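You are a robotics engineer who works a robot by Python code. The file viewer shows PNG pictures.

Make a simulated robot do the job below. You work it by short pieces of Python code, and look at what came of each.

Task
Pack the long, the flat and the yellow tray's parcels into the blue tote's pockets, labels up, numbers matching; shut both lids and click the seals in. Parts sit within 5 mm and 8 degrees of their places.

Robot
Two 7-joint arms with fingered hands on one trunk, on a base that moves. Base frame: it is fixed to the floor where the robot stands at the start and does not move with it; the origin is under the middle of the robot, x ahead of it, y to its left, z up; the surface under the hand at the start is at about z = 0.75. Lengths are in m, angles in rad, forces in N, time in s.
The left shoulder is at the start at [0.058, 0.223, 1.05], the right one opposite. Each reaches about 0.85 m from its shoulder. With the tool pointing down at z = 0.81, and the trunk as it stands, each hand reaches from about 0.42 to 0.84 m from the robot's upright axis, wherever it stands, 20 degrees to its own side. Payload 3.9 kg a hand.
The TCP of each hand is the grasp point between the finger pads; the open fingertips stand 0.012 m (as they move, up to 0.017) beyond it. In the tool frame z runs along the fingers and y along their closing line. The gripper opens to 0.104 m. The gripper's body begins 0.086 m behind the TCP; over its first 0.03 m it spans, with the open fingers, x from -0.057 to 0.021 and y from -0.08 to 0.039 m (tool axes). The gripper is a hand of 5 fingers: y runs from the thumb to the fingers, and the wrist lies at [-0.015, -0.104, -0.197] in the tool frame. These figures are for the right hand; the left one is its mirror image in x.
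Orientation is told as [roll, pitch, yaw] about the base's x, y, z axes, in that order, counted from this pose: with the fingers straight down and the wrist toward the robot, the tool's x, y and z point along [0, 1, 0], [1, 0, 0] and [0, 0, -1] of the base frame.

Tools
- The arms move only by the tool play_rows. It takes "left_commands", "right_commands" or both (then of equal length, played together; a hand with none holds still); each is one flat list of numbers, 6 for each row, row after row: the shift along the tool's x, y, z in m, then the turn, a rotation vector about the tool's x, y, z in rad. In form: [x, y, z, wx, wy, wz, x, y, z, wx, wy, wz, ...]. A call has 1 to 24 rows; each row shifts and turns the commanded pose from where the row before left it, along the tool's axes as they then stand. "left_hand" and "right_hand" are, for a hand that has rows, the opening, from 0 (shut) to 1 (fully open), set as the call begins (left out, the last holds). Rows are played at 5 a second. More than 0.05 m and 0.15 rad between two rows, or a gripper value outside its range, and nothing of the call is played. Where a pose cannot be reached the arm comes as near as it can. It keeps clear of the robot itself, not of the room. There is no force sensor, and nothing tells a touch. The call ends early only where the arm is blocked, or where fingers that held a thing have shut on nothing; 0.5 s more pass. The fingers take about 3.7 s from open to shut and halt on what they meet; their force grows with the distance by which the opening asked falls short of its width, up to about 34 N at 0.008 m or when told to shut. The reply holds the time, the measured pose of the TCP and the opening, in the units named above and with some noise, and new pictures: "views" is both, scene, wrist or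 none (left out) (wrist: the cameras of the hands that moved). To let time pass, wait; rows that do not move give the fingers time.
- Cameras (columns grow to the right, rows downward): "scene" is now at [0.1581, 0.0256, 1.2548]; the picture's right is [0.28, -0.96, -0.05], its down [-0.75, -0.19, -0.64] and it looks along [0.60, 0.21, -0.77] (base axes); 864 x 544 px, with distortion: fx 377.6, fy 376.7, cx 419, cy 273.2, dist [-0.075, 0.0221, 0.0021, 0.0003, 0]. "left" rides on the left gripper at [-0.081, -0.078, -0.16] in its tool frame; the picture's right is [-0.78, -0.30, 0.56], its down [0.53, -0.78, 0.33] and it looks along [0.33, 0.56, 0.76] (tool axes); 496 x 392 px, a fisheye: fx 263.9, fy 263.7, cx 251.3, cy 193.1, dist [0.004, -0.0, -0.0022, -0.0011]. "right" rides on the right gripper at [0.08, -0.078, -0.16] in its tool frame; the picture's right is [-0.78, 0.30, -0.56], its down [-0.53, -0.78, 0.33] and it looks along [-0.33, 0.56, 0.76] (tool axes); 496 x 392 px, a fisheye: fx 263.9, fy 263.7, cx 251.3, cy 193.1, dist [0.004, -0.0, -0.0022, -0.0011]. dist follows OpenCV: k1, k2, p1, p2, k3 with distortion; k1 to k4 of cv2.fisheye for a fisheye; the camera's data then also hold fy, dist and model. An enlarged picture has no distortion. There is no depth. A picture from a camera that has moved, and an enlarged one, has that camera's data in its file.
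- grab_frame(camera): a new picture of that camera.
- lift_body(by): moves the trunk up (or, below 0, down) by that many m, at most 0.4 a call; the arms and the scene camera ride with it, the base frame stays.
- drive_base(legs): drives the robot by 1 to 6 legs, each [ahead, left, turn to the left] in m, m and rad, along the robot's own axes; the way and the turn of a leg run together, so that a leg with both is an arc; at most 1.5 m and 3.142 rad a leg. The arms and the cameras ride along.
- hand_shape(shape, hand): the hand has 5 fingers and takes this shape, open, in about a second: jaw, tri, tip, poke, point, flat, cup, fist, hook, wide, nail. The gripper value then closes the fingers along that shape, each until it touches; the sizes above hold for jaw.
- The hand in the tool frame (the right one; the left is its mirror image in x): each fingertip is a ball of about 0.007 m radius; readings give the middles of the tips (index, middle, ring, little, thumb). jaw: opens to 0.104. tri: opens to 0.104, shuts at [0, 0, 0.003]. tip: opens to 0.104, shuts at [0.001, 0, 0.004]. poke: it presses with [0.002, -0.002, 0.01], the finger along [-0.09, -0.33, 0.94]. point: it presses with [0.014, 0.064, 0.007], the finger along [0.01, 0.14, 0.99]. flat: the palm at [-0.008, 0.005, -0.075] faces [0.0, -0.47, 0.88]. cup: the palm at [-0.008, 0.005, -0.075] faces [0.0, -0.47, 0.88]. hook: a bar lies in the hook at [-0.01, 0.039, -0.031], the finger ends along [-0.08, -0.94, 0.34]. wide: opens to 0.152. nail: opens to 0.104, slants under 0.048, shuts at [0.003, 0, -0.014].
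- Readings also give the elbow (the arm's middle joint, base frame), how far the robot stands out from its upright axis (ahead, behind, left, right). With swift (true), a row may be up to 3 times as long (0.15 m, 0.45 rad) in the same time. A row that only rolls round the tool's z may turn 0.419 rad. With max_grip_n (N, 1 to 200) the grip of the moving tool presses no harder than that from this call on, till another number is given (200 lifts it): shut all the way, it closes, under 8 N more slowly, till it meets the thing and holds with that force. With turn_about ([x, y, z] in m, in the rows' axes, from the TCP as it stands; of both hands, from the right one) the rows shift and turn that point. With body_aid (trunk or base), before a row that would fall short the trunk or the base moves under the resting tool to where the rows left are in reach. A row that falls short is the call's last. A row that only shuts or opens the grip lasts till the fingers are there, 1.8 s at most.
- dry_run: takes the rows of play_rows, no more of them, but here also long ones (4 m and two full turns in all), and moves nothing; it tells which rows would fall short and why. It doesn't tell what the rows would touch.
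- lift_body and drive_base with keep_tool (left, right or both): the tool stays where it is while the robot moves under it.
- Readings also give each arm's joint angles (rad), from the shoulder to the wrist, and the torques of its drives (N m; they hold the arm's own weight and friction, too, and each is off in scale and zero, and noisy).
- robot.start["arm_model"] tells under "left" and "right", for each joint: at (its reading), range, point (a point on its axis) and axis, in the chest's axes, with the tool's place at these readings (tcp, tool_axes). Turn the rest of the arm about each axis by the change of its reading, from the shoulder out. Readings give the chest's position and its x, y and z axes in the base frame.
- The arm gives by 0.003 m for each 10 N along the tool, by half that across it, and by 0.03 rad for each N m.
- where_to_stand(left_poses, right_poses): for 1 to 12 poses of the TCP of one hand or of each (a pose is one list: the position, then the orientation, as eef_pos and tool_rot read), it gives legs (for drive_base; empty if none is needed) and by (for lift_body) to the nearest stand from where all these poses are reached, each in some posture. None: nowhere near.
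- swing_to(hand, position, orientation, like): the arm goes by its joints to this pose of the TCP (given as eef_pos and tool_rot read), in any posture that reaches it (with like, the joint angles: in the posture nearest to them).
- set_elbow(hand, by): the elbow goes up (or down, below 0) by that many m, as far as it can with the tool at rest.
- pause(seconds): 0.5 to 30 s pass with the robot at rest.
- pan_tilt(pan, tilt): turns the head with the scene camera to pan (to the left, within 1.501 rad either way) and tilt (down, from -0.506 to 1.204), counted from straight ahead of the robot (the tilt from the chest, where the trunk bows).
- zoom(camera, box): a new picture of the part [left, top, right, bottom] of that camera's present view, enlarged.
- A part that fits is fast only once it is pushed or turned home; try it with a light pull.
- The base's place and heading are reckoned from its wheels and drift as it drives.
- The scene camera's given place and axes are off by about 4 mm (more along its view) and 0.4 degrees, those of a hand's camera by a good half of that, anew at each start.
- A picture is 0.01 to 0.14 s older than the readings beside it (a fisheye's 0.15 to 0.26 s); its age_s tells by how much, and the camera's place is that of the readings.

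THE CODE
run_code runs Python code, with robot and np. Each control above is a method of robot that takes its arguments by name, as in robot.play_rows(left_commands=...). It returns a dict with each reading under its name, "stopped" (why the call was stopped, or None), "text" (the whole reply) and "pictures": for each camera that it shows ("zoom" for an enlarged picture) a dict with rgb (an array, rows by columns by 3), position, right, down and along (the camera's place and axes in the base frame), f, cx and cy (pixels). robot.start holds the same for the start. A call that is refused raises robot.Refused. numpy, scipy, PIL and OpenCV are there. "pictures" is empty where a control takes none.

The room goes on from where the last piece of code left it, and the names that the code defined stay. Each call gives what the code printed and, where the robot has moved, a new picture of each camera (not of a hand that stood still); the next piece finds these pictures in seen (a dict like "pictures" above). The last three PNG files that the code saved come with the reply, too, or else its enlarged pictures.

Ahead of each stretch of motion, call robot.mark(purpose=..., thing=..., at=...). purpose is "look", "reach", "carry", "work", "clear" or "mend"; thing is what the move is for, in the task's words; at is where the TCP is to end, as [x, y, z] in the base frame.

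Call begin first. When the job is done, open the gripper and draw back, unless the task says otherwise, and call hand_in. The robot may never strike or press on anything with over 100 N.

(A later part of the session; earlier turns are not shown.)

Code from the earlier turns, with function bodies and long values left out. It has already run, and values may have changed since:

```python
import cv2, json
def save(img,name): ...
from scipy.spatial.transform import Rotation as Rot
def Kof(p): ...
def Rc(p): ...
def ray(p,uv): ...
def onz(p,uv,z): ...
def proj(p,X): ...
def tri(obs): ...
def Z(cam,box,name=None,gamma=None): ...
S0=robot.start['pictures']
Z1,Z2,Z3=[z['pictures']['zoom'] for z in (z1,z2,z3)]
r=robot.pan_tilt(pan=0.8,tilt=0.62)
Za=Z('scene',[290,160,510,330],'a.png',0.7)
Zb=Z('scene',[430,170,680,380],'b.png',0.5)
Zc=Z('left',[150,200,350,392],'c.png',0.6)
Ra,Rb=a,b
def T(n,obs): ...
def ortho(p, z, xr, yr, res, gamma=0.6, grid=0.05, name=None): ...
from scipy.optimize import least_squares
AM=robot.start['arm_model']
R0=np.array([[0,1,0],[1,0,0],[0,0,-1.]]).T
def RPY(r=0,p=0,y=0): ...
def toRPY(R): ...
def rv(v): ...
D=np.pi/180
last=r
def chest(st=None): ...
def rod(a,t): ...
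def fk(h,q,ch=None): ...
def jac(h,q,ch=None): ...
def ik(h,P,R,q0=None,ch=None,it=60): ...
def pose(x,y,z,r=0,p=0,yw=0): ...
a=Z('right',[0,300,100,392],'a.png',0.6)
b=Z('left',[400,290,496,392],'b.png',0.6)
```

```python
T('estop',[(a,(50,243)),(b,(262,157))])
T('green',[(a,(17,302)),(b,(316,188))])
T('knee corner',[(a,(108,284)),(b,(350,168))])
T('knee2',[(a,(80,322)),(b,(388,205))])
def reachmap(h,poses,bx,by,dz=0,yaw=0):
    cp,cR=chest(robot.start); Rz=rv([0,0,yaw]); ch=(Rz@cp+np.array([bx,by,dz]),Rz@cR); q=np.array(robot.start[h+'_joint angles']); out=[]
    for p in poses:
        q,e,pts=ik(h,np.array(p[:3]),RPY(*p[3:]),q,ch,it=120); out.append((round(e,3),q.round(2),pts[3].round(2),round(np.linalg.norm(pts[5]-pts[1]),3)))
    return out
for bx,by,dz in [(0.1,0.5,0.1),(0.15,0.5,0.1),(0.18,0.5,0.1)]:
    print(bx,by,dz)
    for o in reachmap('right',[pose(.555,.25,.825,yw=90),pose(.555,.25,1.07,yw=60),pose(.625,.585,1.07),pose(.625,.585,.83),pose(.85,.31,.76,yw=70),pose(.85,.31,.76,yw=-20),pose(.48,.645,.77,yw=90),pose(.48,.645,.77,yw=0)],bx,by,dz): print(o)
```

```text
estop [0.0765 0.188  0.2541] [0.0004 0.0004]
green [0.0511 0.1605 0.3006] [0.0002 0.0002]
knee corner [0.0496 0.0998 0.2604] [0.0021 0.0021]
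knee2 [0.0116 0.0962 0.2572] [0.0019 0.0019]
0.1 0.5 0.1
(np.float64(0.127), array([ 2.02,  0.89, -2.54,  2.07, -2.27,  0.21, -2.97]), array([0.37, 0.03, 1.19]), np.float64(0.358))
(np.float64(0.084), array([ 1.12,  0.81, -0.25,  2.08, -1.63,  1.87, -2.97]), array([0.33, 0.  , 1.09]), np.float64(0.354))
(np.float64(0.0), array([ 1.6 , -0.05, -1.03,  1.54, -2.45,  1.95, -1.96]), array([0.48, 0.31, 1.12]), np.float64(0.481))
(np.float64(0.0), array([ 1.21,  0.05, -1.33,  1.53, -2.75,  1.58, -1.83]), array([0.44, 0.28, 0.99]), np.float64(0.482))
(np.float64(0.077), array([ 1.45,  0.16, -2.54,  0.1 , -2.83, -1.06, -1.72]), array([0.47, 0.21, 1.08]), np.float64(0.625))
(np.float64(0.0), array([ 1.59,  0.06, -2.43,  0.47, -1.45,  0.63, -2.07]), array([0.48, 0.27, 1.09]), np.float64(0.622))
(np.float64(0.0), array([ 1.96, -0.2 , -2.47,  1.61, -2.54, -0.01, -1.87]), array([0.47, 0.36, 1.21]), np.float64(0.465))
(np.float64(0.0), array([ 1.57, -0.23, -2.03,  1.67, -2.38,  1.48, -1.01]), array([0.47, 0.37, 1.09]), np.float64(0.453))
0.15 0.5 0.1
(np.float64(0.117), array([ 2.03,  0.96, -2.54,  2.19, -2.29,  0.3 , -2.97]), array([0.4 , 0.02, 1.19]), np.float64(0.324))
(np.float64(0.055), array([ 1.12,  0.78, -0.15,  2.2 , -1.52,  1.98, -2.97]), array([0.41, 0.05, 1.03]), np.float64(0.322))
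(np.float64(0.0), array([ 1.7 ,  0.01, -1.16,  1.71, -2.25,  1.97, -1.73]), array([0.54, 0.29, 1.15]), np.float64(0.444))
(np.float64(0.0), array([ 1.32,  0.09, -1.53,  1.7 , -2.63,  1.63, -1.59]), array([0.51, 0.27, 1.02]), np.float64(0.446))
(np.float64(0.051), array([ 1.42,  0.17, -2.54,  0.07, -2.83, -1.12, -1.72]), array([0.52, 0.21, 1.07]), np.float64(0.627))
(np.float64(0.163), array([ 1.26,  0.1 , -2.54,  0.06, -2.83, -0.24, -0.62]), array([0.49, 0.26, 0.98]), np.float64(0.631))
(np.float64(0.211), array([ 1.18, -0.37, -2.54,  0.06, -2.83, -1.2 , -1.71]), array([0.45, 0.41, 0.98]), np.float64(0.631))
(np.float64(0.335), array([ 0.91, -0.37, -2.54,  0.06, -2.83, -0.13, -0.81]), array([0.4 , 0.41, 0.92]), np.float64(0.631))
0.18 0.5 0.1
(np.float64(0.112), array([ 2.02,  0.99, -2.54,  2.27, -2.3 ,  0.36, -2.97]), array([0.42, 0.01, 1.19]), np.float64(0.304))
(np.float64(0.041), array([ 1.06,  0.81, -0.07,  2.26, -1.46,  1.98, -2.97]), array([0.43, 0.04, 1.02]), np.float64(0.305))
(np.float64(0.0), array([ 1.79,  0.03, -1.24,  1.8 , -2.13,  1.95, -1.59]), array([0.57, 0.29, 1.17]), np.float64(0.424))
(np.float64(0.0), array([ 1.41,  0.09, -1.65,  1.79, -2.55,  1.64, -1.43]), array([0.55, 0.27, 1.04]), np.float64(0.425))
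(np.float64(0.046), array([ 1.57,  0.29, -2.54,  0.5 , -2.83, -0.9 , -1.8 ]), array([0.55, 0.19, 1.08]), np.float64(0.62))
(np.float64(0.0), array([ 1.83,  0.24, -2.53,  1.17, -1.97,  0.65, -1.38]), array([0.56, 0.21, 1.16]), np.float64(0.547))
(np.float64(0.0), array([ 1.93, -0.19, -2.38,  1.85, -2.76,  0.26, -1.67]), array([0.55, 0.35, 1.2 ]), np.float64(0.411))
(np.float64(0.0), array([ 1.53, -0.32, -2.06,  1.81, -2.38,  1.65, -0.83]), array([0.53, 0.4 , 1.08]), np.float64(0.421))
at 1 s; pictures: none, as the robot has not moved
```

```python
def unit(v): v=np.array(v,float); return v/np.linalg.norm(v)
def sp1(a,u,v):
    u=u-a*(a@u); v=v-a*(a@v); return np.arctan2(a@np.cross(u,v),u@v)
def dec3(a1,a2,a3,R):
    v=R@a3;u=a3; c=a1@a2
    al=(c*(a2@u)-a1@v)/(c*c-1); be=(c*(a1@v)-a2@u)/(c*c-1); cr=np.cross(a1,a2)
    g2=(1-al*al-be*be-2*al*be*c)/(cr@cr); g=np.sqrt(max(g2,0)); out=[]
    for s in (1,-1):
        z=al*a1+be*a2+s*g*cr; t2=sp1(a2,u,z); t1=sp1(a1,z,v)
        M=(rod(a1,t1)@rod(a2,t2)).T@R; w=unit(np.cross(a3,a2)); out.append((t1,t2,sp1(a3,w,M@w)))
    return out
def wrap(a): return (a+np.pi)%(2*np.pi)-np.pi
def allik(h,P,R,ch=None,psis=np.arange(-30,151,10)):
    m=AM[h]; cp,cR=ch or chest(); pt=np.array(m['point']); ax=np.array([unit(a) for a in m['axis']]); at=np.array(m['at']); lo,hi=np.array(m['range']).T
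    Rt0=np.array(m['tool_axes']).T; Pc=cR.T@(np.array(P)-cp); Rall=cR.T@R@Rt0.T
    W=Pc+Rall@(pt[5]-np.array(m['tcp'])); S=pt[1]; d=np.linalg.norm(W-S)
    qs=np.linspace(0.2,hi[3],60); ds=np.array([np.linalg.norm(pt[3]+rod(ax[3],q-at[3])@(pt[5]-pt[3])-S) for q in qs])
    if d>ds.max() or d<ds.min(): return [],d
    q4=np.interp(d,ds[::-1],qs[::-1]); R4=rod(ax[3],q4-at[3]); W0=pt[3]+R4@(pt[5]-pt[3])
    n0=unit(W0-S); e0=unit((pt[3]-S)-n0*(n0@(pt[3]-S))); F0=np.c_[n0,e0,np.cross(n0,e0)]
    n=unit(W-S); dn=cR.T@np.array([0,0,-1.]); e=unit(dn-n*(n@dn)); out=[]
    for psi in psis:
        ee=rod(n,psi*D*(1 if h=='left' else -1))@e; Ru=np.c_[n,ee,np.cross(n,ee)]@F0.T
        for s in dec3(ax[0],ax[1],ax[2],Ru):
            qa=wrap(at[:3]+np.array(s))
            if (qa<lo[:3]).any() or (qa>hi[:3]).any(): continue
            for w in dec3(ax[4],ax[5],ax[6],(Ru@R4).T@Rall):
                q=np.r_[qa,q4,wrap(at[4:]+np.array(w))]; mg=min((q-lo).min(),(hi-q).min())
                if mg>0: out.append(dict(psi=psi,q=q,mg=mg,br=int(np.sign(q[5])),E=cp+cR@(S+Ru@(pt[3]-S)),W=cp+cR@W))
    return out,d
def CH(bx,by,dz=0,yaw=0):
    cp,cR=chest(robot.start); Rz=rv([0,0,yaw]); return (Rz@cp+np.array([bx,by,dz]),Rz@cR)
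def rep(h,poses,ch=None):
    for p in poses:
        P,R=(p[:3],RPY(*p[3:])) if len(p)==6 else p
        o,d=allik(h,P,R,ch); s=f'{h[0]} {np.round(P,2)} {np.round(toRPY(R)/D)} d={d:.2f} '
        for br in (-1,1):
            oo=[x for x in o if x['br']==br]
            if oo:
                b_=max(oo,key=lambda x:x['mg']); s+=f"| br{br} psi {min(x['psi'] for x in oo)}..{max(x['psi'] for x in oo)}({len(oo)}) best {b_['psi']} mg{b_['mg']:.2f} w{b_['q'][4:].round(1)} Ez{b_['E'][2]:.2f}"
        print(s)
PL=[pose(.555,.25,.825,yw=90),pose(.555,.25,1.07,yw=60),pose(.625,.585,1.07),pose(.625,.585,.83),pose(.85,.31,.76,yw=70),pose(.85,.31,.76,yw=-20),pose(.48,.645,.77,yw=90),pose(.48,.645,.77,yw=0)]
for st_ in [(0.15,0.45,0.1),(0.15,0.45,0.2),(0.2,0.5,0.1)]:
    print(st_); rep('right',PL,CH(*st_))
    rep('left',[pose(.85,.31,.76,yw=-20),pose(.48,.645,.77,yw=0),pose(.48,.645,.77,yw=-90)],CH(*st_))
```

```text
(0.15, 0.45, 0.1)
r [0.56 0.25 0.82] [ 0.  0. 90.] d=0.39 | br-1 psi 20..130(13) best 60 mg0.58 w[ 1.5 -1.4 -0.9] Ez0.96| br1 psi 20..150(15) best 60 mg0.58 w[-1.6  1.4  2.2] Ez0.96
r [0.56 0.25 1.07] [ 0.  0. 60.] d=0.34 | br-1 psi 30..130(14) best 60 mg0.37 w[ 1.7 -1.5 -0. ] Ez1.09| br1 psi 90..140(9) best 120 mg0.34 w[-0.7  0.7  2.6] Ez1.34
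r [0.62 0.58 1.07] [0. 0. 0.] d=0.48 | br-1 psi 70..150(9) best 110 mg0.34 w[ 1.3 -1.5  1.6] Ez1.28| br1 psi 70..150(9) best 110 mg0.34 w[-1.8  1.5 -1.5] Ez1.28
r [0.62 0.58 0.83] [0. 0. 0.] d=0.48 | br-1 psi 10..140(14) best 70 mg0.34 w[ 0.5 -1.6  1.5] Ez1.02| br1 psi 10..140(10) best 80 mg0.34 w[-2.5  1.6 -1.5] Ez1.05
r [0.85 0.31 0.76] [ 0.  0. 70.] d=0.65 
r [0.85 0.31 0.76] [  0.   0. -20.] d=0.58 | br-1 psi -30..140(18) best 90 mg0.66 w[ 0.8 -1.   1.3] Ez1.05| br1 psi -30..140(13) best 100 mg0.59 w[-2.3  1.  -1.7] Ez1.07
r [0.48 0.64 0.77] [ 0.  0. 90.] d=0.46 | br-1 psi -10..140(16) best 70 mg0.43 w[ 1.  -0.9  0.1] Ez0.98| br1 psi -10..140(13) best 110 mg0.29 w[-2.   0.4 -2.7] Ez1.12
r [0.48 0.64 0.77] [0. 0. 0.] d=0.47 | br-1 psi 0..90(10) best 50 mg0.13 w[ 0.1 -1.8  1.6] Ez0.93| br1 psi 0..90(7) best 70 mg0.10 w[-2.7  1.8 -1.3] Ez0.99
l [0.85 0.31 0.76] [  0.   0. -20.] d=0.66 
l [0.48 0.64 0.77] [0. 0. 0.] d=0.25 | br-1 psi -20..120(15) best -20 mg0.05 w[-0.1 -1.4 -0.3] Ez0.85
l [0.48 0.64 0.77] [  0.   0. -90.] d=0.35 | br-1 psi 20..150(13) best 50 mg0.41 w[ 1.3 -1.5 -1. ] Ez0.90| br1 psi 20..150(14) best 50 mg0.41 w[-1.9  1.5  2.2] Ez0.90
(0.15, 0.45, 0.2)
r [0.56 0.25 0.82] [ 0.  0. 90.] d=0.44 | br-1 psi 0..130(14) best 70 mg0.77 w[ 1.5 -1.1 -1.1] Ez1.06| br1 psi 0..130(14) best 70 mg0.77 w[-1.6  1.1  2. ] Ez1.06
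r [0.56 0.25 1.07] [ 0.  0. 60.] d=0.32 | br-1 psi 30..140(14) best 50 mg0.30 w[ 1.4 -1.6 -0.1] Ez1.09| br1 psi 30..140(9) best 130 mg0.28 w[-0.8  0.4  2.5] Ez1.43
r [0.62 0.58 1.07] [0. 0. 0.] d=0.46 | br-1 psi 50..150(11) best 90 mg0.34 w[ 1.  -1.7  1.6] Ez1.26| br1 psi 50..150(11) best 90 mg0.34 w[-2.2  1.7 -1.5] Ez1.26
r [0.62 0.58 0.83] [0. 0. 0.] d=0.51 | br-1 psi 0..130(14) best 60 mg0.32 w[ 0.3 -1.5  1.5] Ez1.05| br1 psi 0..130(9) best 90 mg0.28 w[-2.5  1.3 -1.3] Ez1.13
r [0.85 0.31 0.76] [ 0.  0. 70.] d=0.69 
r [0.85 0.31 0.76] [  0.   0. -20.] d=0.62 | br-1 psi -30..140(18) best 60 mg0.43 w[ 0.3 -0.8  1.1] Ez1.07| br1 psi -30..140(14) best 90 mg0.43 w[-2.4  0.7 -1.9] Ez1.10
r [0.48 0.64 0.77] [ 0.  0. 90.] d=0.51 | br-1 psi -10..130(15) best 60 mg0.40 w[ 0.9 -0.8 -0.2] Ez1.02| br1 psi -10..130(13) best 30 mg0.33 w[-2.4  1.   2.7] Ez0.97
r [0.48 0.64 0.77] [0. 0. 0.] d=0.52 | br-1 psi -10..80(10) best 40 mg0.15 w[-0.1 -1.6  1.6] Ez0.99| br1 psi -10..80(6) best 10 mg0.11 w[ 2.7  1.5 -1.9] Ez0.95
l [0.85 0.31 0.76] [  0.   0. -20.] d=0.70 
l [0.48 0.64 0.77] [0. 0. 0.] d=0.33 | br-1 psi -20..120(15) best 0 mg0.34 w[-0.1 -1.   0.1] Ez0.95
l [0.48 0.64 0.77] [  0.   0. -90.] d=0.41 | br-1 psi -10..130(15) best 50 mg0.66 w[ 1.2 -1.3 -1.2] Ez0.98| br1 psi -10..130(15) best 50 mg0.66 w[-2.   1.3  1.9] Ez0.98
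(0.2, 0.5, 0.1)
r [0.56 0.25 0.82] [ 0.  0. 90.] d=0.36 | br-1 psi 30..130(11) best 60 mg0.46 w[ 1.5 -1.5 -1. ] Ez0.96| br1 psi 30..150(13) best 60 mg0.46 w[-1.6  1.5  2.1] Ez0.96
r [0.56 0.25 1.07] [ 0.  0. 60.] d=0.31 | br-1 psi 40..130(11) best 50 mg0.27 w[ 1.8 -1.7 -0.1] Ez1.06| br1 psi 70..140(9) best 100 mg0.27 w[-0.9  1.   2.7] Ez1.26
r [0.62 0.58 1.07] [0. 0. 0.] d=0.41 | br-1 psi 80..150(8) best 120 mg0.47 w[ 1.5 -1.4  1.8] Ez1.33| br1 psi 80..150(8) best 120 mg0.47 w[-1.7  1.4 -1.3] Ez1.33
r [0.62 0.58 0.83] [0. 0. 0.] d=0.41 | br-1 psi -10..150(17) best 100 mg0.42 w[ 0.8 -1.5  2. ] Ez1.12| br1 psi -10..150(13) best 100 mg0.42 w[-2.3  1.5 -1.2] Ez1.12
r [0.85 0.31 0.76] [ 0.  0. 70.] d=0.61 | br-1 psi -30..120(16) best 30 mg0.66 w[ 1.1 -1.3 -1.2] Ez0.98| br1 psi -20..140(17) best 30 mg0.66 w[-2.   1.3  1.9] Ez0.98
r [0.85 0.31 0.76] [  0.   0. -20.] d=0.53 | br-1 psi -30..140(18) best 90 mg0.91 w[ 0.7 -1.1  1.4] Ez1.05| br1 psi -30..140(13) best 110 mg0.56 w[-2.3  1.  -1.5] Ez1.10
r [0.48 0.64 0.77] [ 0.  0. 90.] d=0.40 | br-1 psi -20..150(18) best 60 mg0.58 w[ 0.8 -1.1  0.1] Ez0.94| br1 psi -10..150(13) best 100 mg0.46 w[-2.3  0.6 -2.5] Ez1.09
r [0.48 0.64 0.77] [0. 0. 0.] d=0.41 | br-1 psi -20..100(13) best 0 mg0.17 w[-0.6 -1.8  1. ] Ez0.84| br1 psi -20..100(10) best 0 mg0.17 w[ 2.5  1.8 -2.1] Ez0.84
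l [0.85 0.31 0.76] [  0.   0. -20.] d=0.65 
l [0.48 0.64 0.77] [0. 0. 0.] d=0.23 
l [0.48 0.64 0.77] [  0.   0. -90.] d=0.30 | br-1 psi 10..140(13) best 30 mg0.23 w[ 1.  -1.7 -1. ] Ez0.85| br1 psi 10..120(12) best 30 mg0.23 w[-2.1  1.7  2.2] Ez0.85
at 1 s; pictures: none, as the robot has not moved
```

```python
def upd(r,show=True):
    global last
    last={**last,**{k:v for k,v in r.items() if k not in('pictures',)}}
    if show: st(r)
    return r
def st(r=None):
    r=r or last
    print('t',r.get('clock'),'stopped',r.get('stopped'),'base',r.get('robot x, y, heading'),'chest',r.get('chest position'))
    for h in('left','right'):
        print(h[0],np.array(r[h+'_eef_pos']),(np.array(r[h+'_tool_rot'])/D).round(1),'w',r[h+'_gripper_width'],r[h+'_shape'],'q',np.array(r[h+'_joint angles']).round(2),'E',np.array(r[h+'_elbow']).round(2))
    ex=[l for l in r['text'].split('\n') if not any(l.startswith(k) for k in robot.start.keys())]
    if ex: print(ex)
robot.mark(purpose='reach',thing='long parcel',at=[0.555,0.22,1.03])
upd(robot.lift_body(by=0.1)); print(last['chest axes'],last['trunk travel left (down, up)'])
o,d=allik('right',[0.41,-0.25,1.03],RPY(0,0,90*D))
for x in o:
    if x['br']==-1: print(x['psi'],x['q'].round(2),round(x['mg'],2),x['E'].round(2))
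```

```text
t 3.1 stopped None base [-0.0029, 0.0015, -0.002] chest [-0.0127, 0.0008, 1.1606]
l [0.4517 0.3598 1.0938] [ 0.3  0.2 -0.1] w 0.1039 jaw q [ 1.02  1.05 -0.3   1.98  1.13 -1.82  0.52] E [0.17 0.51 1.08]
r [ 0.5828 -0.0943  1.1291] [ 0.  -0.1  0. ] w 0.1038 jaw q [ 1.84  0.46 -1.35  1.47 -1.95  1.54 -2.17] E [ 0.32 -0.35  1.23]
[[0.9987, -0.0001, -0.0515], [0.0, 1.0, -0.0012], [0.0515, 0.0012, 0.9987]] [-0.274, 0.117]
40 [ 0.93  0.76 -0.28  1.79  1.71 -1.94 -0.73] 0.07 [ 0.22 -0.45  1.02]
50 [ 1.    0.88 -0.44  1.79  1.8  -1.8  -0.75] 0.21 [ 0.21 -0.47  1.05]
60 [ 1.11  1.   -0.65  1.79  1.9  -1.66 -0.79] 0.35 [ 0.2  -0.49  1.08]
70 [ 1.3   1.09 -0.93  1.79  2.   -1.53 -0.85] 0.48 [ 0.19 -0.51  1.12]
80 [ 1.57  1.15 -1.28  1.79  2.11 -1.41 -0.91] 0.6 [ 0.18 -0.51  1.16]
90 [ 1.89  1.16 -1.69  1.79  2.23 -1.29 -0.99] 0.63 [ 0.17 -0.52  1.2 ]
100 [ 2.18  1.12 -2.08  1.79  2.37 -1.18 -1.09] 0.49 [ 0.17 -0.51  1.24]
100 [-0.96  2.03  1.06  1.79  2.37 -1.18 -1.09] 0.19 [ 0.17 -0.51  1.24]
110 [ 2.4   1.04 -2.39  1.79  2.52 -1.09 -1.21] 0.18 [ 0.16 -0.5   1.27]
110 [-0.74  2.11  0.75  1.79  2.52 -1.09 -1.21] 0.34 [ 0.16 -0.5   1.27]
120 [-0.6   2.21  0.52  1.79  2.69 -1.02 -1.35] 0.17 [ 0.16 -0.48  1.31]
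at 3 s; pictures: scene, right, left
```

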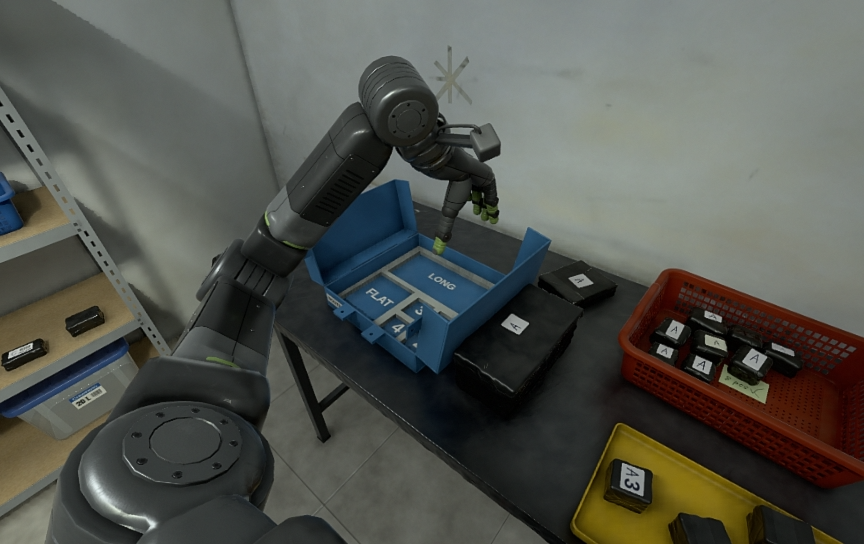

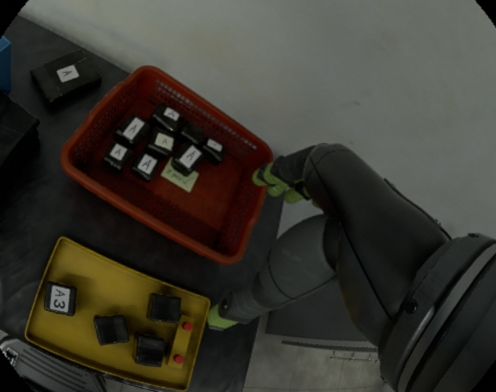

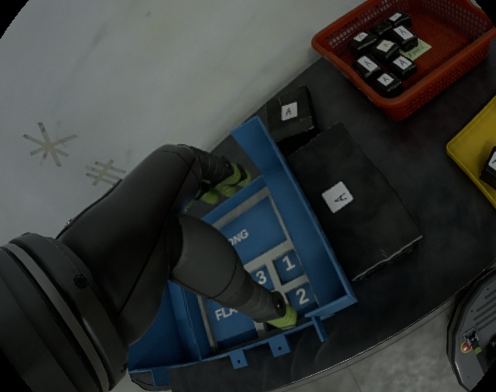

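```python
S2=dict(seen)
Zd=Z('scene',[290,170,630,400],'a.png',0.7)
Ze=Z('left',[190,190,370,392],'b.png',0.6)
Zf=Z('right',[150,200,420,392],'c.png',0.6)
Zflat_r=Z('right',[20,40,110,115]); Zflat_l=Z('left',[255,75,325,150]); Zflat_s=Z('scene',[530,250,630,315])
Ztray_r=Z('right',[30,260,215,392])
```

```text
at 3 s; pictures: a.png, b.png, c.png
```

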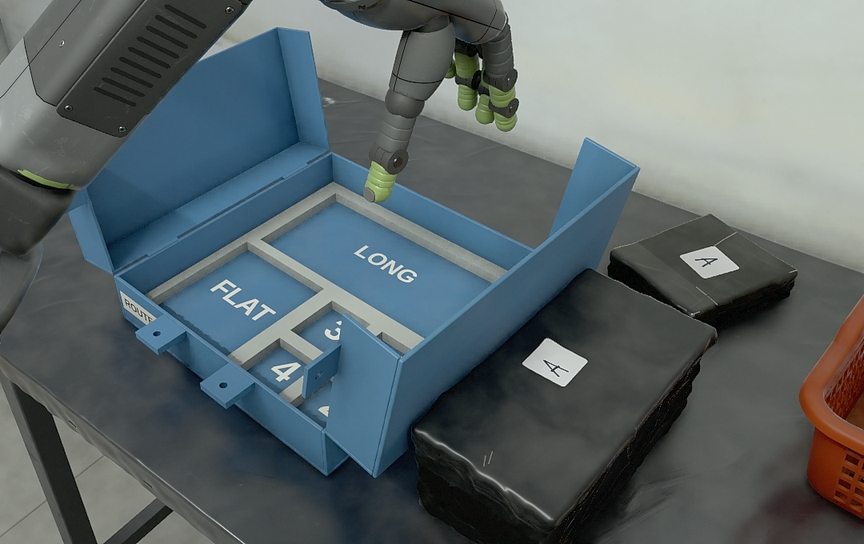

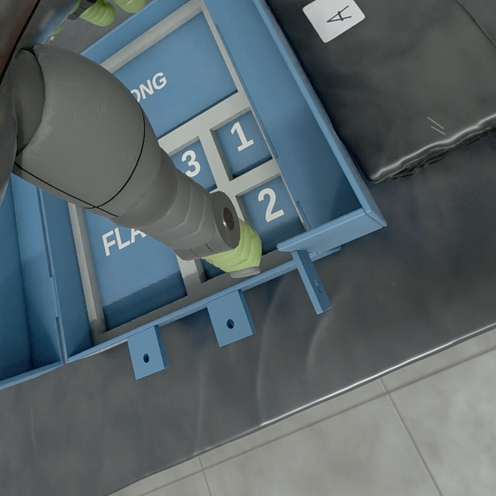

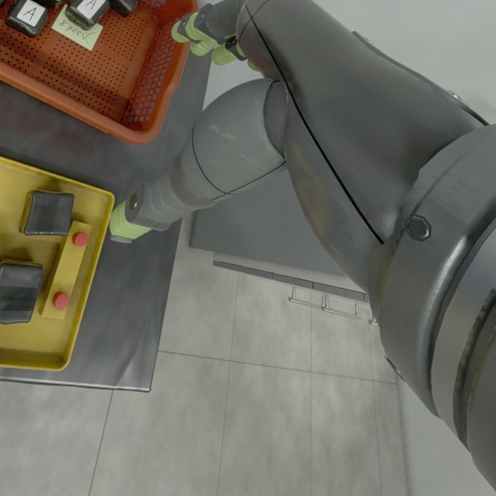

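```python
try:
    upd(robot.swing_to(hand='right',position=[0.40,-0.24,1.04],orientation=[0,0,90*D],like=[1.3,1.09,-0.93,1.79,2.0,-1.53,-0.85]))
    a=Z('right',[0,0,250,250],'a.png',0.6)
except robot.Refused as e: print(e)
```

```text
t 9.3 stopped None base [-0.0029, 0.0015, -0.002] chest [-0.0157, 0.0004, 1.159]
l [0.4496 0.3595 1.0963] [ 0.2 -0.1  0. ] w 0.1039 jaw q [ 1.03  1.05 -0.3   1.98  1.14 -1.83  0.52] E [0.17 0.5  1.08]
r [ 0.4005 -0.2402  1.0401] [ 0.   0.  89.8] w 0.1039 jaw q [ 1.3   1.08 -0.89  1.83  2.   -1.54 -0.78] E [ 0.19 -0.5   1.12]
at 9 s; pictures: scene, right, a.png
```

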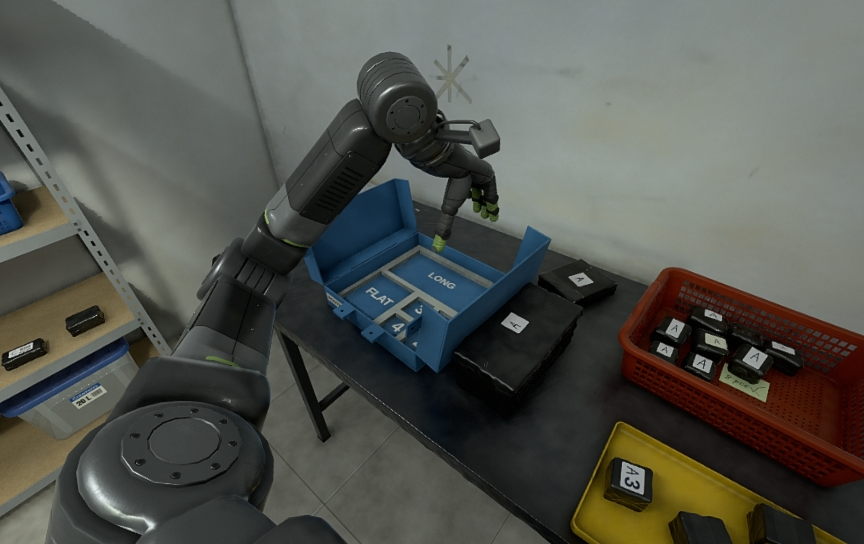

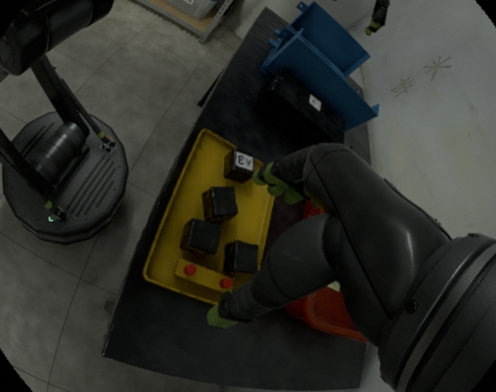

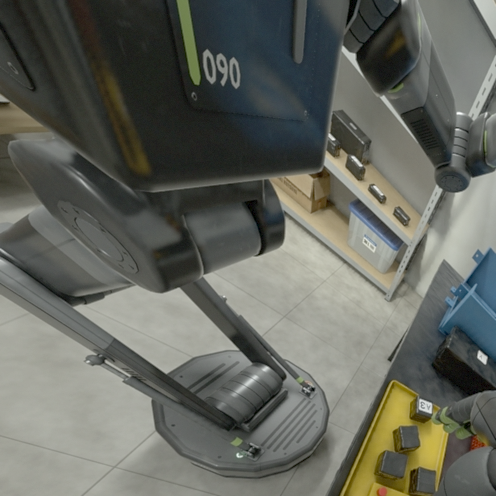

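```python
def sym(p,u1,u2):
    o=p['position'];d1=ray(p,u1)[0];d2=ray(p,u2)[0]*[1,-1,1];o2=o*[1,-1,1]
    t=np.linalg.lstsq(np.c_[d1,-d2],o2-o,rcond=None)[0]; return o+d1*t[0],o2+d2*t[1]
print('waist',sym(a,(168,275),(283,232)))
print('waist in',sym(a,(203,265),(262,240)))
print('chest bottom',sym(a,(148,188),(322,168)))
S3=dict(seen)
Tr3=Z('right',[140,130,290,310],'a.png',0.6)
Se3=Z('right',[170,245,245,305],'b.png',0.6)
To3=Z('right',[250,0,390,150],'c.png',0.6)
```

```text
waist (array([ 0.0275, -0.1113,  0.8728]), array([ 0.0241, -0.1113,  0.8757]))
waist in (array([ 0.0259, -0.0604,  0.8683]), array([ 0.0221, -0.0604,  0.8716]))
chest bottom (array([ 0.0743, -0.1285,  1.0016]), array([ 0.0728, -0.1285,  1.0034]))
at 9 s; pictures: a.png, b.png, c.png
```

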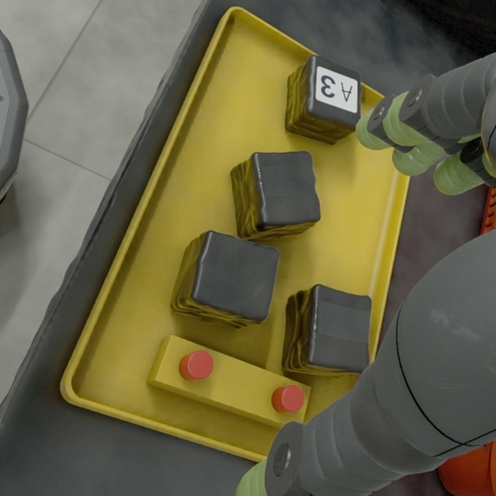

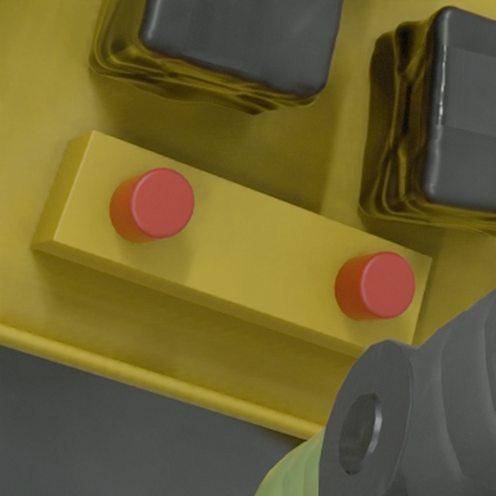

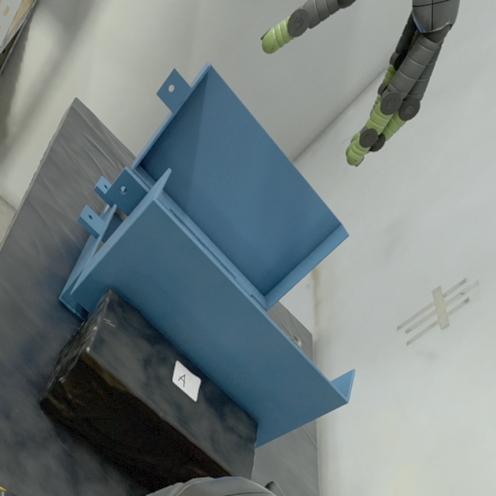

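```python
def quad(n,obs):
    X=np.array([tri([(p,u[i]) for p,u in obs])[0] for i in range(4)]); c=X.mean(0)
    e=[X[(i+1)%4]-X[i] for i in range(4)]
    print(n,c,'z',X[:,2],'len',[round(np.linalg.norm(v[:2]),4) for v in e],'ang',[round(np.degrees(np.arctan2(v[1],v[0])),1) for v in e]); return X
# order: near-left, far-left, far-right, near-right
quad('p3',[(Z2,[(117,240),(106,157),(211,149),(229,230)]),(Tr3,[(312,56),(359,72),(358,127),(308,109)])])
quad('pB',[(Z2,[(353,304),(298,220),(394,192),(450,271)]),(Tr3,[(253,154),(311,152),(320,217),(264,227)])])
quad('pC',[(Z2,[(508,350),(474,246),(583,249),(620,353)]),(Tr3,[(209,231),(279,250),(265,322),(191,298)])])
quad('pD',[(Z2,[(492,188),(463,112),(567,107),(602,182)]),(Tr3,[(317,285),(371,298),(368,372),(308,366)])])
T('seal far',[(Z2,(647,201)),(Se3,(386,285))]);T('seal near',[(Z2,(682,326)),(Se3,(163,203))])
T('block nl',[(Z2,(639,377)),(Se3,(93,131))]);T('block nr',[(Z2,(711,384)),(Se3,(53,240))]);T('block nr bot',[(Z2,(692,398)),(Se3,(31,248))])
T('big nr top',[(Z1,(665,428)),(Zb,(340,418)),(Z3,(385,228)),(To3,(85,358))])
T('big nr bot',[(Z1,(683,492)),(Zb,(325,503)),(To3,(40,403))])
T('big label',[(Z1,(625,288)),(Z3,(259,181)),(To3,(186,382)),(Zd,(555,362))])
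T('left lid far top',[(Zd,(279,27)),(To3,(340,223))]);T('left lid far tip',[(Zd,(308,32)),(To3,(348,235))])
robot.mark(purpose='reach',thing='long parcel',at=[0.57,0.23,1.04])
r=upd(robot.drive_base(legs=[[0.17,0.47,0]]))
r=upd(robot.pan_tilt(pan=0.0,tilt=0.95),False)
```

```text
p3 [0.4559 0.0305 0.8017] z [0.7976 0.8019 0.8036 0.8035] len [np.float64(0.0465), np.float64(0.0554), np.float64(0.0489), np.float64(0.0553)] ang [np.float64(18.5), np.float64(-71.6), np.float64(-161.8), np.float64(106.0)]
pB [ 0.4526 -0.073   0.7999] z [0.7998 0.8015 0.8022 0.7961] len [np.float64(0.0493), np.float64(0.053), np.float64(0.0456), np.float64(0.0549)] ang [np.float64(36.4), np.float64(-58.5), np.float64(-140.9), np.float64(125.6)]
pC [ 0.4456 -0.152   0.7978] z [0.7968 0.7979 0.7968 0.7995] len [np.float64(0.0537), np.float64(0.0522), np.float64(0.0554), np.float64(0.048)] ang [np.float64(15.5), np.float64(-76.9), np.float64(-169.0), np.float64(101.0)]
pD [ 0.5349 -0.1491  0.7986] z [0.7987 0.7989 0.8002 0.7966] len [np.float64(0.0485), np.float64(0.0549), np.float64(0.0471), np.float64(0.057)] ang [np.float64(16.4), np.float64(-73.5), np.float64(-161.1), np.float64(107.9)]
seal far [ 0.5197 -0.2067  0.7908] [0.0014 0.0014]
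seal near [ 0.4502 -0.2141  0.7913] [0.0014 0.0014]
block nl [ 0.4292 -0.2011  0.773 ] [0.0012 0.0012]
block nr [ 0.432  -0.2309  0.7759] [0.0015 0.0015]
block nr bot [ 0.4326 -0.2313  0.7574] [0.0018 0.0018]
big nr top [0.4323 0.2297 0.8468] [0.0019 0.0018 0.0013 0.0017]
big nr bot [0.4333 0.2337 0.7599] [0.0027 0.0024 0.0025]
big label [0.5566 0.3156 0.8574] [0.0004 0.0016 0.0018 0.0028]
left lid far top [0.7006 0.8183 0.9609] [0.0043 0.0043]
left lid far tip [0.7084 0.7744 0.9669] [0.0022 0.0022]
t 12.7 stopped None base [0.1711, 0.4591, 0.001] chest [0.1555, 0.462, 1.1588]
l [0.6206 0.8213 1.0932] [ 0.   0.1 -0.1] w 0.1039 jaw q [ 1.03  1.05 -0.3   1.98  1.14 -1.83  0.52] E [0.34 0.97 1.08]
r [0.5695 0.2208 1.0406] [ 0.1  0.1 89.8] w 0.1039 jaw q [ 1.3   1.08 -0.89  1.83  2.   -1.54 -0.78] E [ 0.36 -0.04  1.11]
at 14 s; pictures: scene, right, left
```

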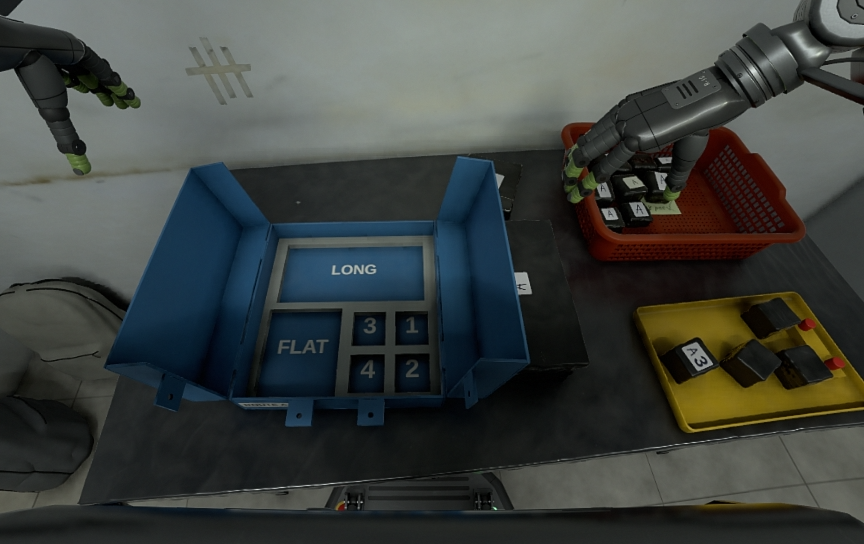

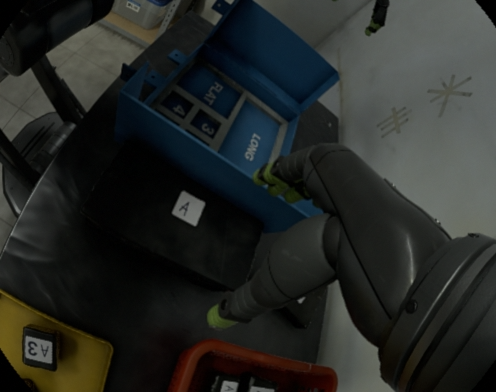

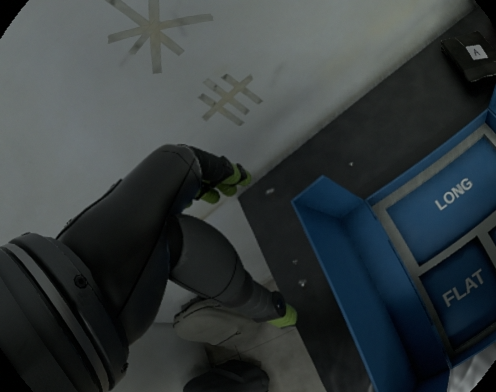

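```python
S4=dict(seen)
A_s=Z('scene',[200,215,480,435],'a.png',0.55)
A_r=Z('right',[120,30,320,200],'b.png',0.5)
A_l=Z('left',[350,110,496,370],'c.png',0.5)
for p in (A_s,A_r,A_l): print(p['position'],p['f'])
```

```text
[0.2584 0.4617 1.354 ] 903.0
[0.4882 0.1445 1.1999] 526.0
[0.5414 0.741  1.255 ] 189.1
at 14 s; pictures: a.png, b.png, c.png
```

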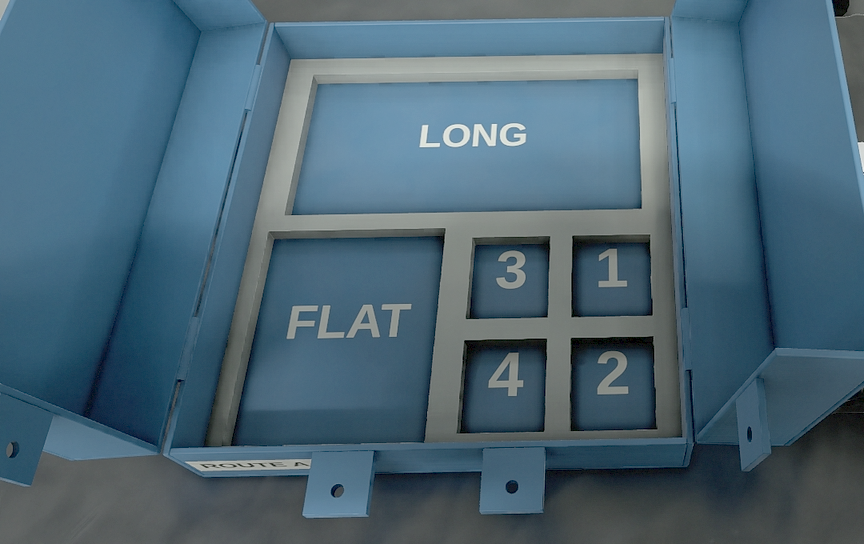

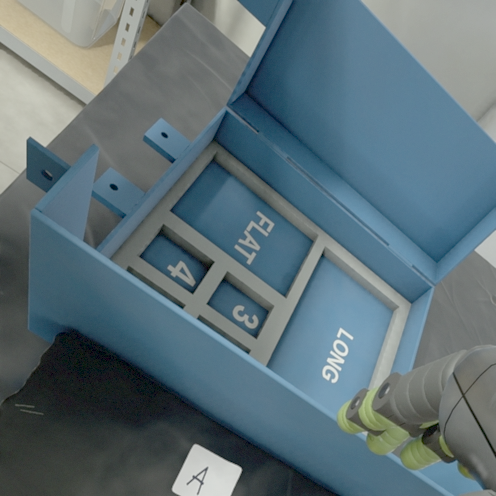

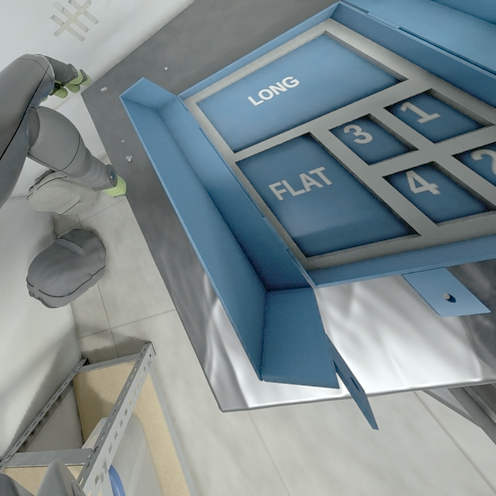

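```python
OBS=[] # (name, cam, stand, pic, uv)
def add(cam,stand,p,**pts):
    for k,v in pts.items(): OBS.append((k,cam,stand,p,v))
add('scene',1,A_s,h1=(337,490.5),h2=(512,486),hR=(750,434),hL=(12,449),Lfl=(314,74),Lfr=(638,70),Lnl=(286,214.5),Lnr=(641,208.5),Ffl=(269,232),Ffr=(445,228),
    p3fl=(472,237.5),p3fr=(550,236.5),p3nl=(466,319),p3nr=(548,317.5),p4fl=(464,340),p4fr=(547,338.5),p4nl=(457,433),p4nr=(545,432),p1fl=(572,236),p1fr=(650,235),p1nl=(571,317),p1nr=(653,316),p2fl=(571,338),tfl=(272,23),tnl=(167,449),tfr=(667,17),Rnt=(776,349))
add('right',1,A_r,h1=(164,134.5),h2=(113.5,186),hR=(46.5,175.5),Lfl=(398,304.5),Lnl=(329,241),Ffl=(319,234),Ffr=(286,298),Fnl=(217,151),Fnr=(170,210),p3fl=(275,306),p3fr=(250,353),p3nl=(228,270.5),p4fl=(215,261),p4nl=(164,223),p4fr=(186,307),tfl=(433,287),tnl=(226,106),Rnt=(95,145))
add('left',1,A_l,h1=(450,298),Lfl=(195,103),Lfr=(326,30),Lnl=(234,152),Lnr=(408,79),Ffl=(235,162),Ffr=(310,131.5),Fnr=(421,235),p3fl=(328,129),p3fr=(371,113),p3nl=(369,165),p3nr=(417,149),p4fl=(381,177),p4fr=(433,160),p4nl=(437,226),p1fl=(384,107),p1fr=(432,89),p1nl=(434,143),p1nr=(489,124),p2fl=(451,154),tfl=(179,96),tnl=(313,286),tfr=(340,2))
add('scene',0,Z1,h1=(187,421),h2=(288,442),hR=(357,381),bigL=(625,288),flatL=(749,163),Rnt=(348,302))
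add('scene',0,Za,h1=(202,319),h2=(302,385.5),hR=(425,339),Ffl=(349,186),Lnl=(368,180),Rnt=(454,232))
add('scene',0,Zb,bigL=(339,224),flatL=(539,103))
add('scene',0,Zd,h1=(156,333.5),h2=(222.5,384.5),hR=(320,377),bigL=(555,362),flatL=(709.5,262),Ffl=(246.5,241),Lnl=(260,238),Lfl=(335,193))
add('left',0,Zc,h1=(145,389),h2=(243.5,349),hR=(330,311))
add('left',0,Z3,bigL=(259,181),flatL=(216,97))
add('left',0,Ze,h1=(146,358),h2=(230.5,324),p1fl=(210,130),p1fr=(251,109),p1nl=(230,181),p1nr=(272,159),p2fl=(235,196))
add('right',0,To3,hR=(123,189),hL=(171,88),bigL=(186,382))
add('right',0,Rb,flatL=(311,352))
add('scene',0,Z2,sF=(647,201),sN=(682,326),l3=(168,191),bnl=(639,377),bnr=(711,384))
add('right',0,Se3,sF=(386,285),sN=(163,203),bnl=(93,131),bnr=(53,240))
add('right',0,Tr3,l3=(337,89))
add('right',0,Ra,sF=(464,129),sN=(451,183),l3=(263,122))
CAL={c:np.zeros(6) for c in('scene','left','right')}; STD={1:np.zeros(3)}; PT={}
def cor(p,cam,cal=None):
    c=(cal or CAL)[cam]; R=Rc(p); R2=R@rv(c[3:]); q=dict(p); q['position']=np.array(p['position'])+R@c[:3]; q['right'],q['down'],q['along']=R2.T; return q
def BA(verbose=True,extra=None):
    names=sorted({o[0] for o in OBS if sum(1 for x in OBS if x[0]==o[0])>=2}); ob=[o for o in OBS if o[0] in names]
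    stands=sorted({o[2] for o in ob}-{1}); cams=['scene','left','right']
    dc=np.array([np.linalg.solve(Rc(o[3]),ray(o[3],o[4])[0]) for o in ob]); Rs=np.array([Rc(o[3]) for o in ob]); Os=np.array([o[3]['position'] for o in ob])
    ci=np.array([cams.index(o[1]) for o in ob]); ni=np.array([names.index(o[0]) for o in ob]); si=np.array([stands.index(o[2])+1 if o[2]!=1 else 0 for o in ob]); fs=np.array([o[3]['f'] for o in ob])
    X0=[tri([(o[3],o[4]) for o in ob if o[0]==n])[0] for n in names]
    x0=np.r_[np.zeros(18+3*len(stands)),np.ravel(X0)]
    sg=np.r_[[.003,.003,.005],[.005]*3,([.0018,.0018,.003]+[.003]*3)*2]
    def f(x,raw=False):
        c=x[:18].reshape(3,6); s=np.r_[np.zeros((1,3)),x[18:18+3*len(stands)].reshape(-1,3)][si]; XA=x[18+3*len(stands):].reshape(-1,3); X=XA[ni]
        X=np.c_[X[:,0]*np.cos(s[:,2])-X[:,1]*np.sin(s[:,2])+s[:,0],X[:,0]*np.sin(s[:,2])+X[:,1]*np.cos(s[:,2])+s[:,1],X[:,2]]
        O=Os+np.einsum('nij,nj->ni',Rs,c[ci,:3]); d=np.einsum('nij,nj->ni',Rs,Rot.from_rotvec(c[ci,3:]).apply(dc))
        v=X-O; e=v-d*(v*d).sum(1)[:,None]/(d*d).sum(1)[:,None]
        if raw: return np.linalg.norm(e,axis=1)
        sig=np.hypot(0.0006,np.linalg.norm(v,axis=1)*dc[:,2]/fs)
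        return np.r_[(e/sig[:,None]).ravel(),x[:18]/sg,x[18:18+3*len(stands)]/0.05]
    s=least_squares(f,x0,loss='soft_l1',x_scale=0.01); x=s.x
    for i,c in enumerate(cams): CAL[c]=x[6*i:6*i+6]
    for i,k in enumerate(stands): STD[k]=x[18+3*i:21+3*i]
    for n,X in zip(names,x[18+3*len(stands):].reshape(-1,3)): PT[n]=X
    e=f(x,True); print('rms',np.sqrt((e**2).mean()),[(ob[i][0],ob[i][1],ob[i][2],round(e[i],4)) for i in np.argsort(-e)[:5]])
    print(CAL,STD)
    if verbose:
        for n in names: print(n,PT[n])
BA()
B_r=Z('right',[60,120,290,310],'a.png',0.4)
B_s=Z('scene',[470,200,620,390],'b.png',0.45)
B_l=Z('left',[430,15,496,100],'c.png',0.45)
```

```text
rms 0.0015033063821329445 [('p3fr', 'scene', 1, np.float64(0.0064)), ('Lnl', 'right', 1, np.float64(0.0059)), ('p3fr', 'left', 1, np.float64(0.005)), ('p4fr', 'scene', 1, np.float64(0.005)), ('p4fr', 'right', 1, np.float64(0.0038))]
{'scene': array([ 0.0012,  0.    ,  0.0005, -0.0045,  0.0007,  0.0036]), 'left': array([-0.0008, -0.0007,  0.0003, -0.0019, -0.0047, -0.0052]), 'right': array([-0.0002,  0.0001,  0.0009, -0.0043, -0.0007,  0.0036])} {1: array([0., 0., 0.]), 0: array([0.0046, 0.0046, 0.0055])}
Ffl [0.5559 0.7216 0.7665]
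Ffr [0.5581 0.5942 0.7665]
Fnr [0.4086 0.5918 0.7675]
Lfl [0.6954 0.7144 0.7682]
Lfr [0.7019 0.4528 0.7653]
Lnl [0.5691 0.7123 0.7687]
Lnr [0.5746 0.4515 0.7652]
Rnt [0.3966 0.3947 0.9619]
bigL [0.558  0.3092 0.8514]
bnl [ 0.4228 -0.2096  0.7705]
bnr [ 0.4253 -0.2395  0.7735]
flatL [0.851  0.3037 0.7884]
h1 [0.3684 0.6286 0.8091]
h2 [0.3704 0.5284 0.8094]
hL [0.3664 0.7547 0.9127]
hR [0.3726 0.4001 0.9126]
l3 [0.4515 0.0212 0.8024]
p1fl [0.5515 0.5013 0.7669]
p1fr [0.5517 0.4456 0.7658]
p1nl [0.4911 0.5004 0.765 ]
p1nr [0.4925 0.4451 0.7628]
p2fl [0.4751 0.4999 0.767 ]
p3fl [0.5513 0.5739 0.7658]
p3fr [0.5558 0.5125 0.7535]
p3nl [0.4893 0.5725 0.7664]
p3nr [0.4908 0.5165 0.7629]
p4fl [0.4735 0.5726 0.7664]
p4fr [0.4768 0.5125 0.7549]
p4nl [0.412  0.5714 0.7664]
sF [ 0.5133 -0.216   0.7882]
sN [ 0.4437 -0.2229  0.789 ]
tfl [0.7154 0.7384 0.8083]
tfr [0.7211 0.4304 0.8081]
tnl [0.3915 0.7332 0.809 ]
at 14 s; pictures: a.png, b.png, c.png
```

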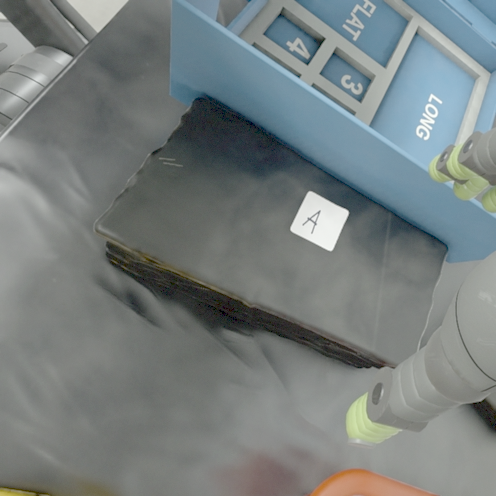

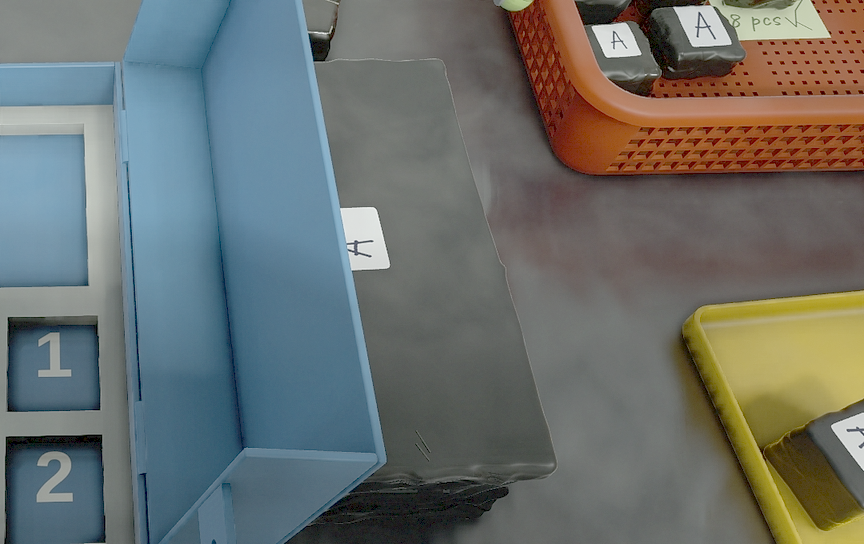

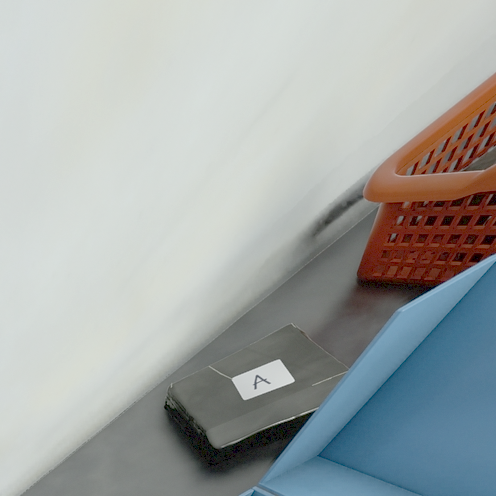

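```python
OBS[:]=[o for o in OBS if not(o[1]=='right' and o[0] in('p3fr','p4fr','Lnl'))]
add('right',1,B_r,bigL=(320,221),bl1=(290,229),bl2=(331,251),scr=(170,161.5))
add('scene',1,B_s,bl1=(390,268),bl2=(377,207),scr=(423,446))
add('left',1,B_l,flatL=(263,380))
BA(False)
for k in 'h1 h2 Lfl Lfr Lnl Lnr Ffl Ffr Fnr p1fl p1nr p3fl p3nr p4nl p4fr bigL bl1 bl2 scr flatL'.split(): print(k,PT[k])
def cp_(p,cam,stand=1):
    q=cor(p,cam); s=STD[stand]; Rz=rv([0,0,-s[2]]); q['position']=Rz@(q['position']-[s[0],s[1],0])
    for k in('right','down','along'): q[k]=Rz@q[k]
    return q
ortho(cp_(A_s,'scene'),0.766,(0.38,0.74),(0.41,0.76),0.0005,grid=0.02,name='a.png')
ims=[ortho(cp_(p,c,s),0.850,(0.40,0.72),(0.20,0.38),0.0005,gamma=0.4,grid=0.02) for p,c,s in[(B_r,'right',1),(B_s,'scene',1),(Z3,'left',0),(Z1,'scene',0)]]
save(np.hstack(ims),'b.png')
ims=[ortho(cp_(p,c,s),PT['flatL'][2],(0.74,0.96),(0.20,0.42),0.0006,gamma=0.4,grid=0.02) for p,c,s in[(B_l,'left',1),(Zflat_r,'right',0),(Zflat_l,'left',0),(Zflat_s,'scene',0)]]
save(np.vstack([np.hstack(ims[:2]),np.hstack(ims[2:])]),'c.png')
```

```text
rms 0.0009035801617013108 [('Lfl', 'left', 1, np.float64(0.0032)), ('tfl', 'left', 1, np.float64(0.003)), ('hR', 'scene', 1, np.float64(0.0027)), ('hR', 'right', 0, np.float64(0.0025)), ('Lnl', 'left', 1, np.float64(0.0024))]
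{'scene': array([ 0.0008,  0.0002,  0.0005, -0.0043,  0.0005,  0.0034]), 'left': array([-0.0011, -0.0003, -0.0003, -0.0018, -0.004 , -0.0052]), 'right': array([-0.0003,  0.0002,  0.0005, -0.0037, -0.0008,  0.0037])} {1: array([0., 0., 0.]), 0: array([0.0044, 0.0044, 0.0054])}
h1 [0.368  0.6287 0.8094]
h2 [0.37   0.5287 0.8096]
Lfl [0.695  0.7147 0.7685]
Lfr [0.7008 0.4533 0.7666]
Lnl [0.5685 0.7122 0.7686]
Lnr [0.5738 0.452  0.7666]
Ffl [0.5554 0.7218 0.7668]
Ffr [0.5577 0.5944 0.7669]
Fnr [0.408  0.5918 0.768 ]
p1fl [0.5509 0.5016 0.7677]
p1nr [0.4919 0.4454 0.7639]
p3fl [0.5508 0.5741 0.7662]
p3nr [0.4902 0.5168 0.7641]
p4nl [0.4116 0.5715 0.767 ]
p4fr [0.4742 0.5166 0.7664]
bigL [0.5573 0.3094 0.8518]
bl1 [0.5379 0.2888 0.8526]
bl2 [0.577  0.2898 0.8529]
scr [0.4375 0.2888 0.8523]
flatL [0.8523 0.3049 0.7873]
at 14 s; pictures: a.png, b.png, c.png
```

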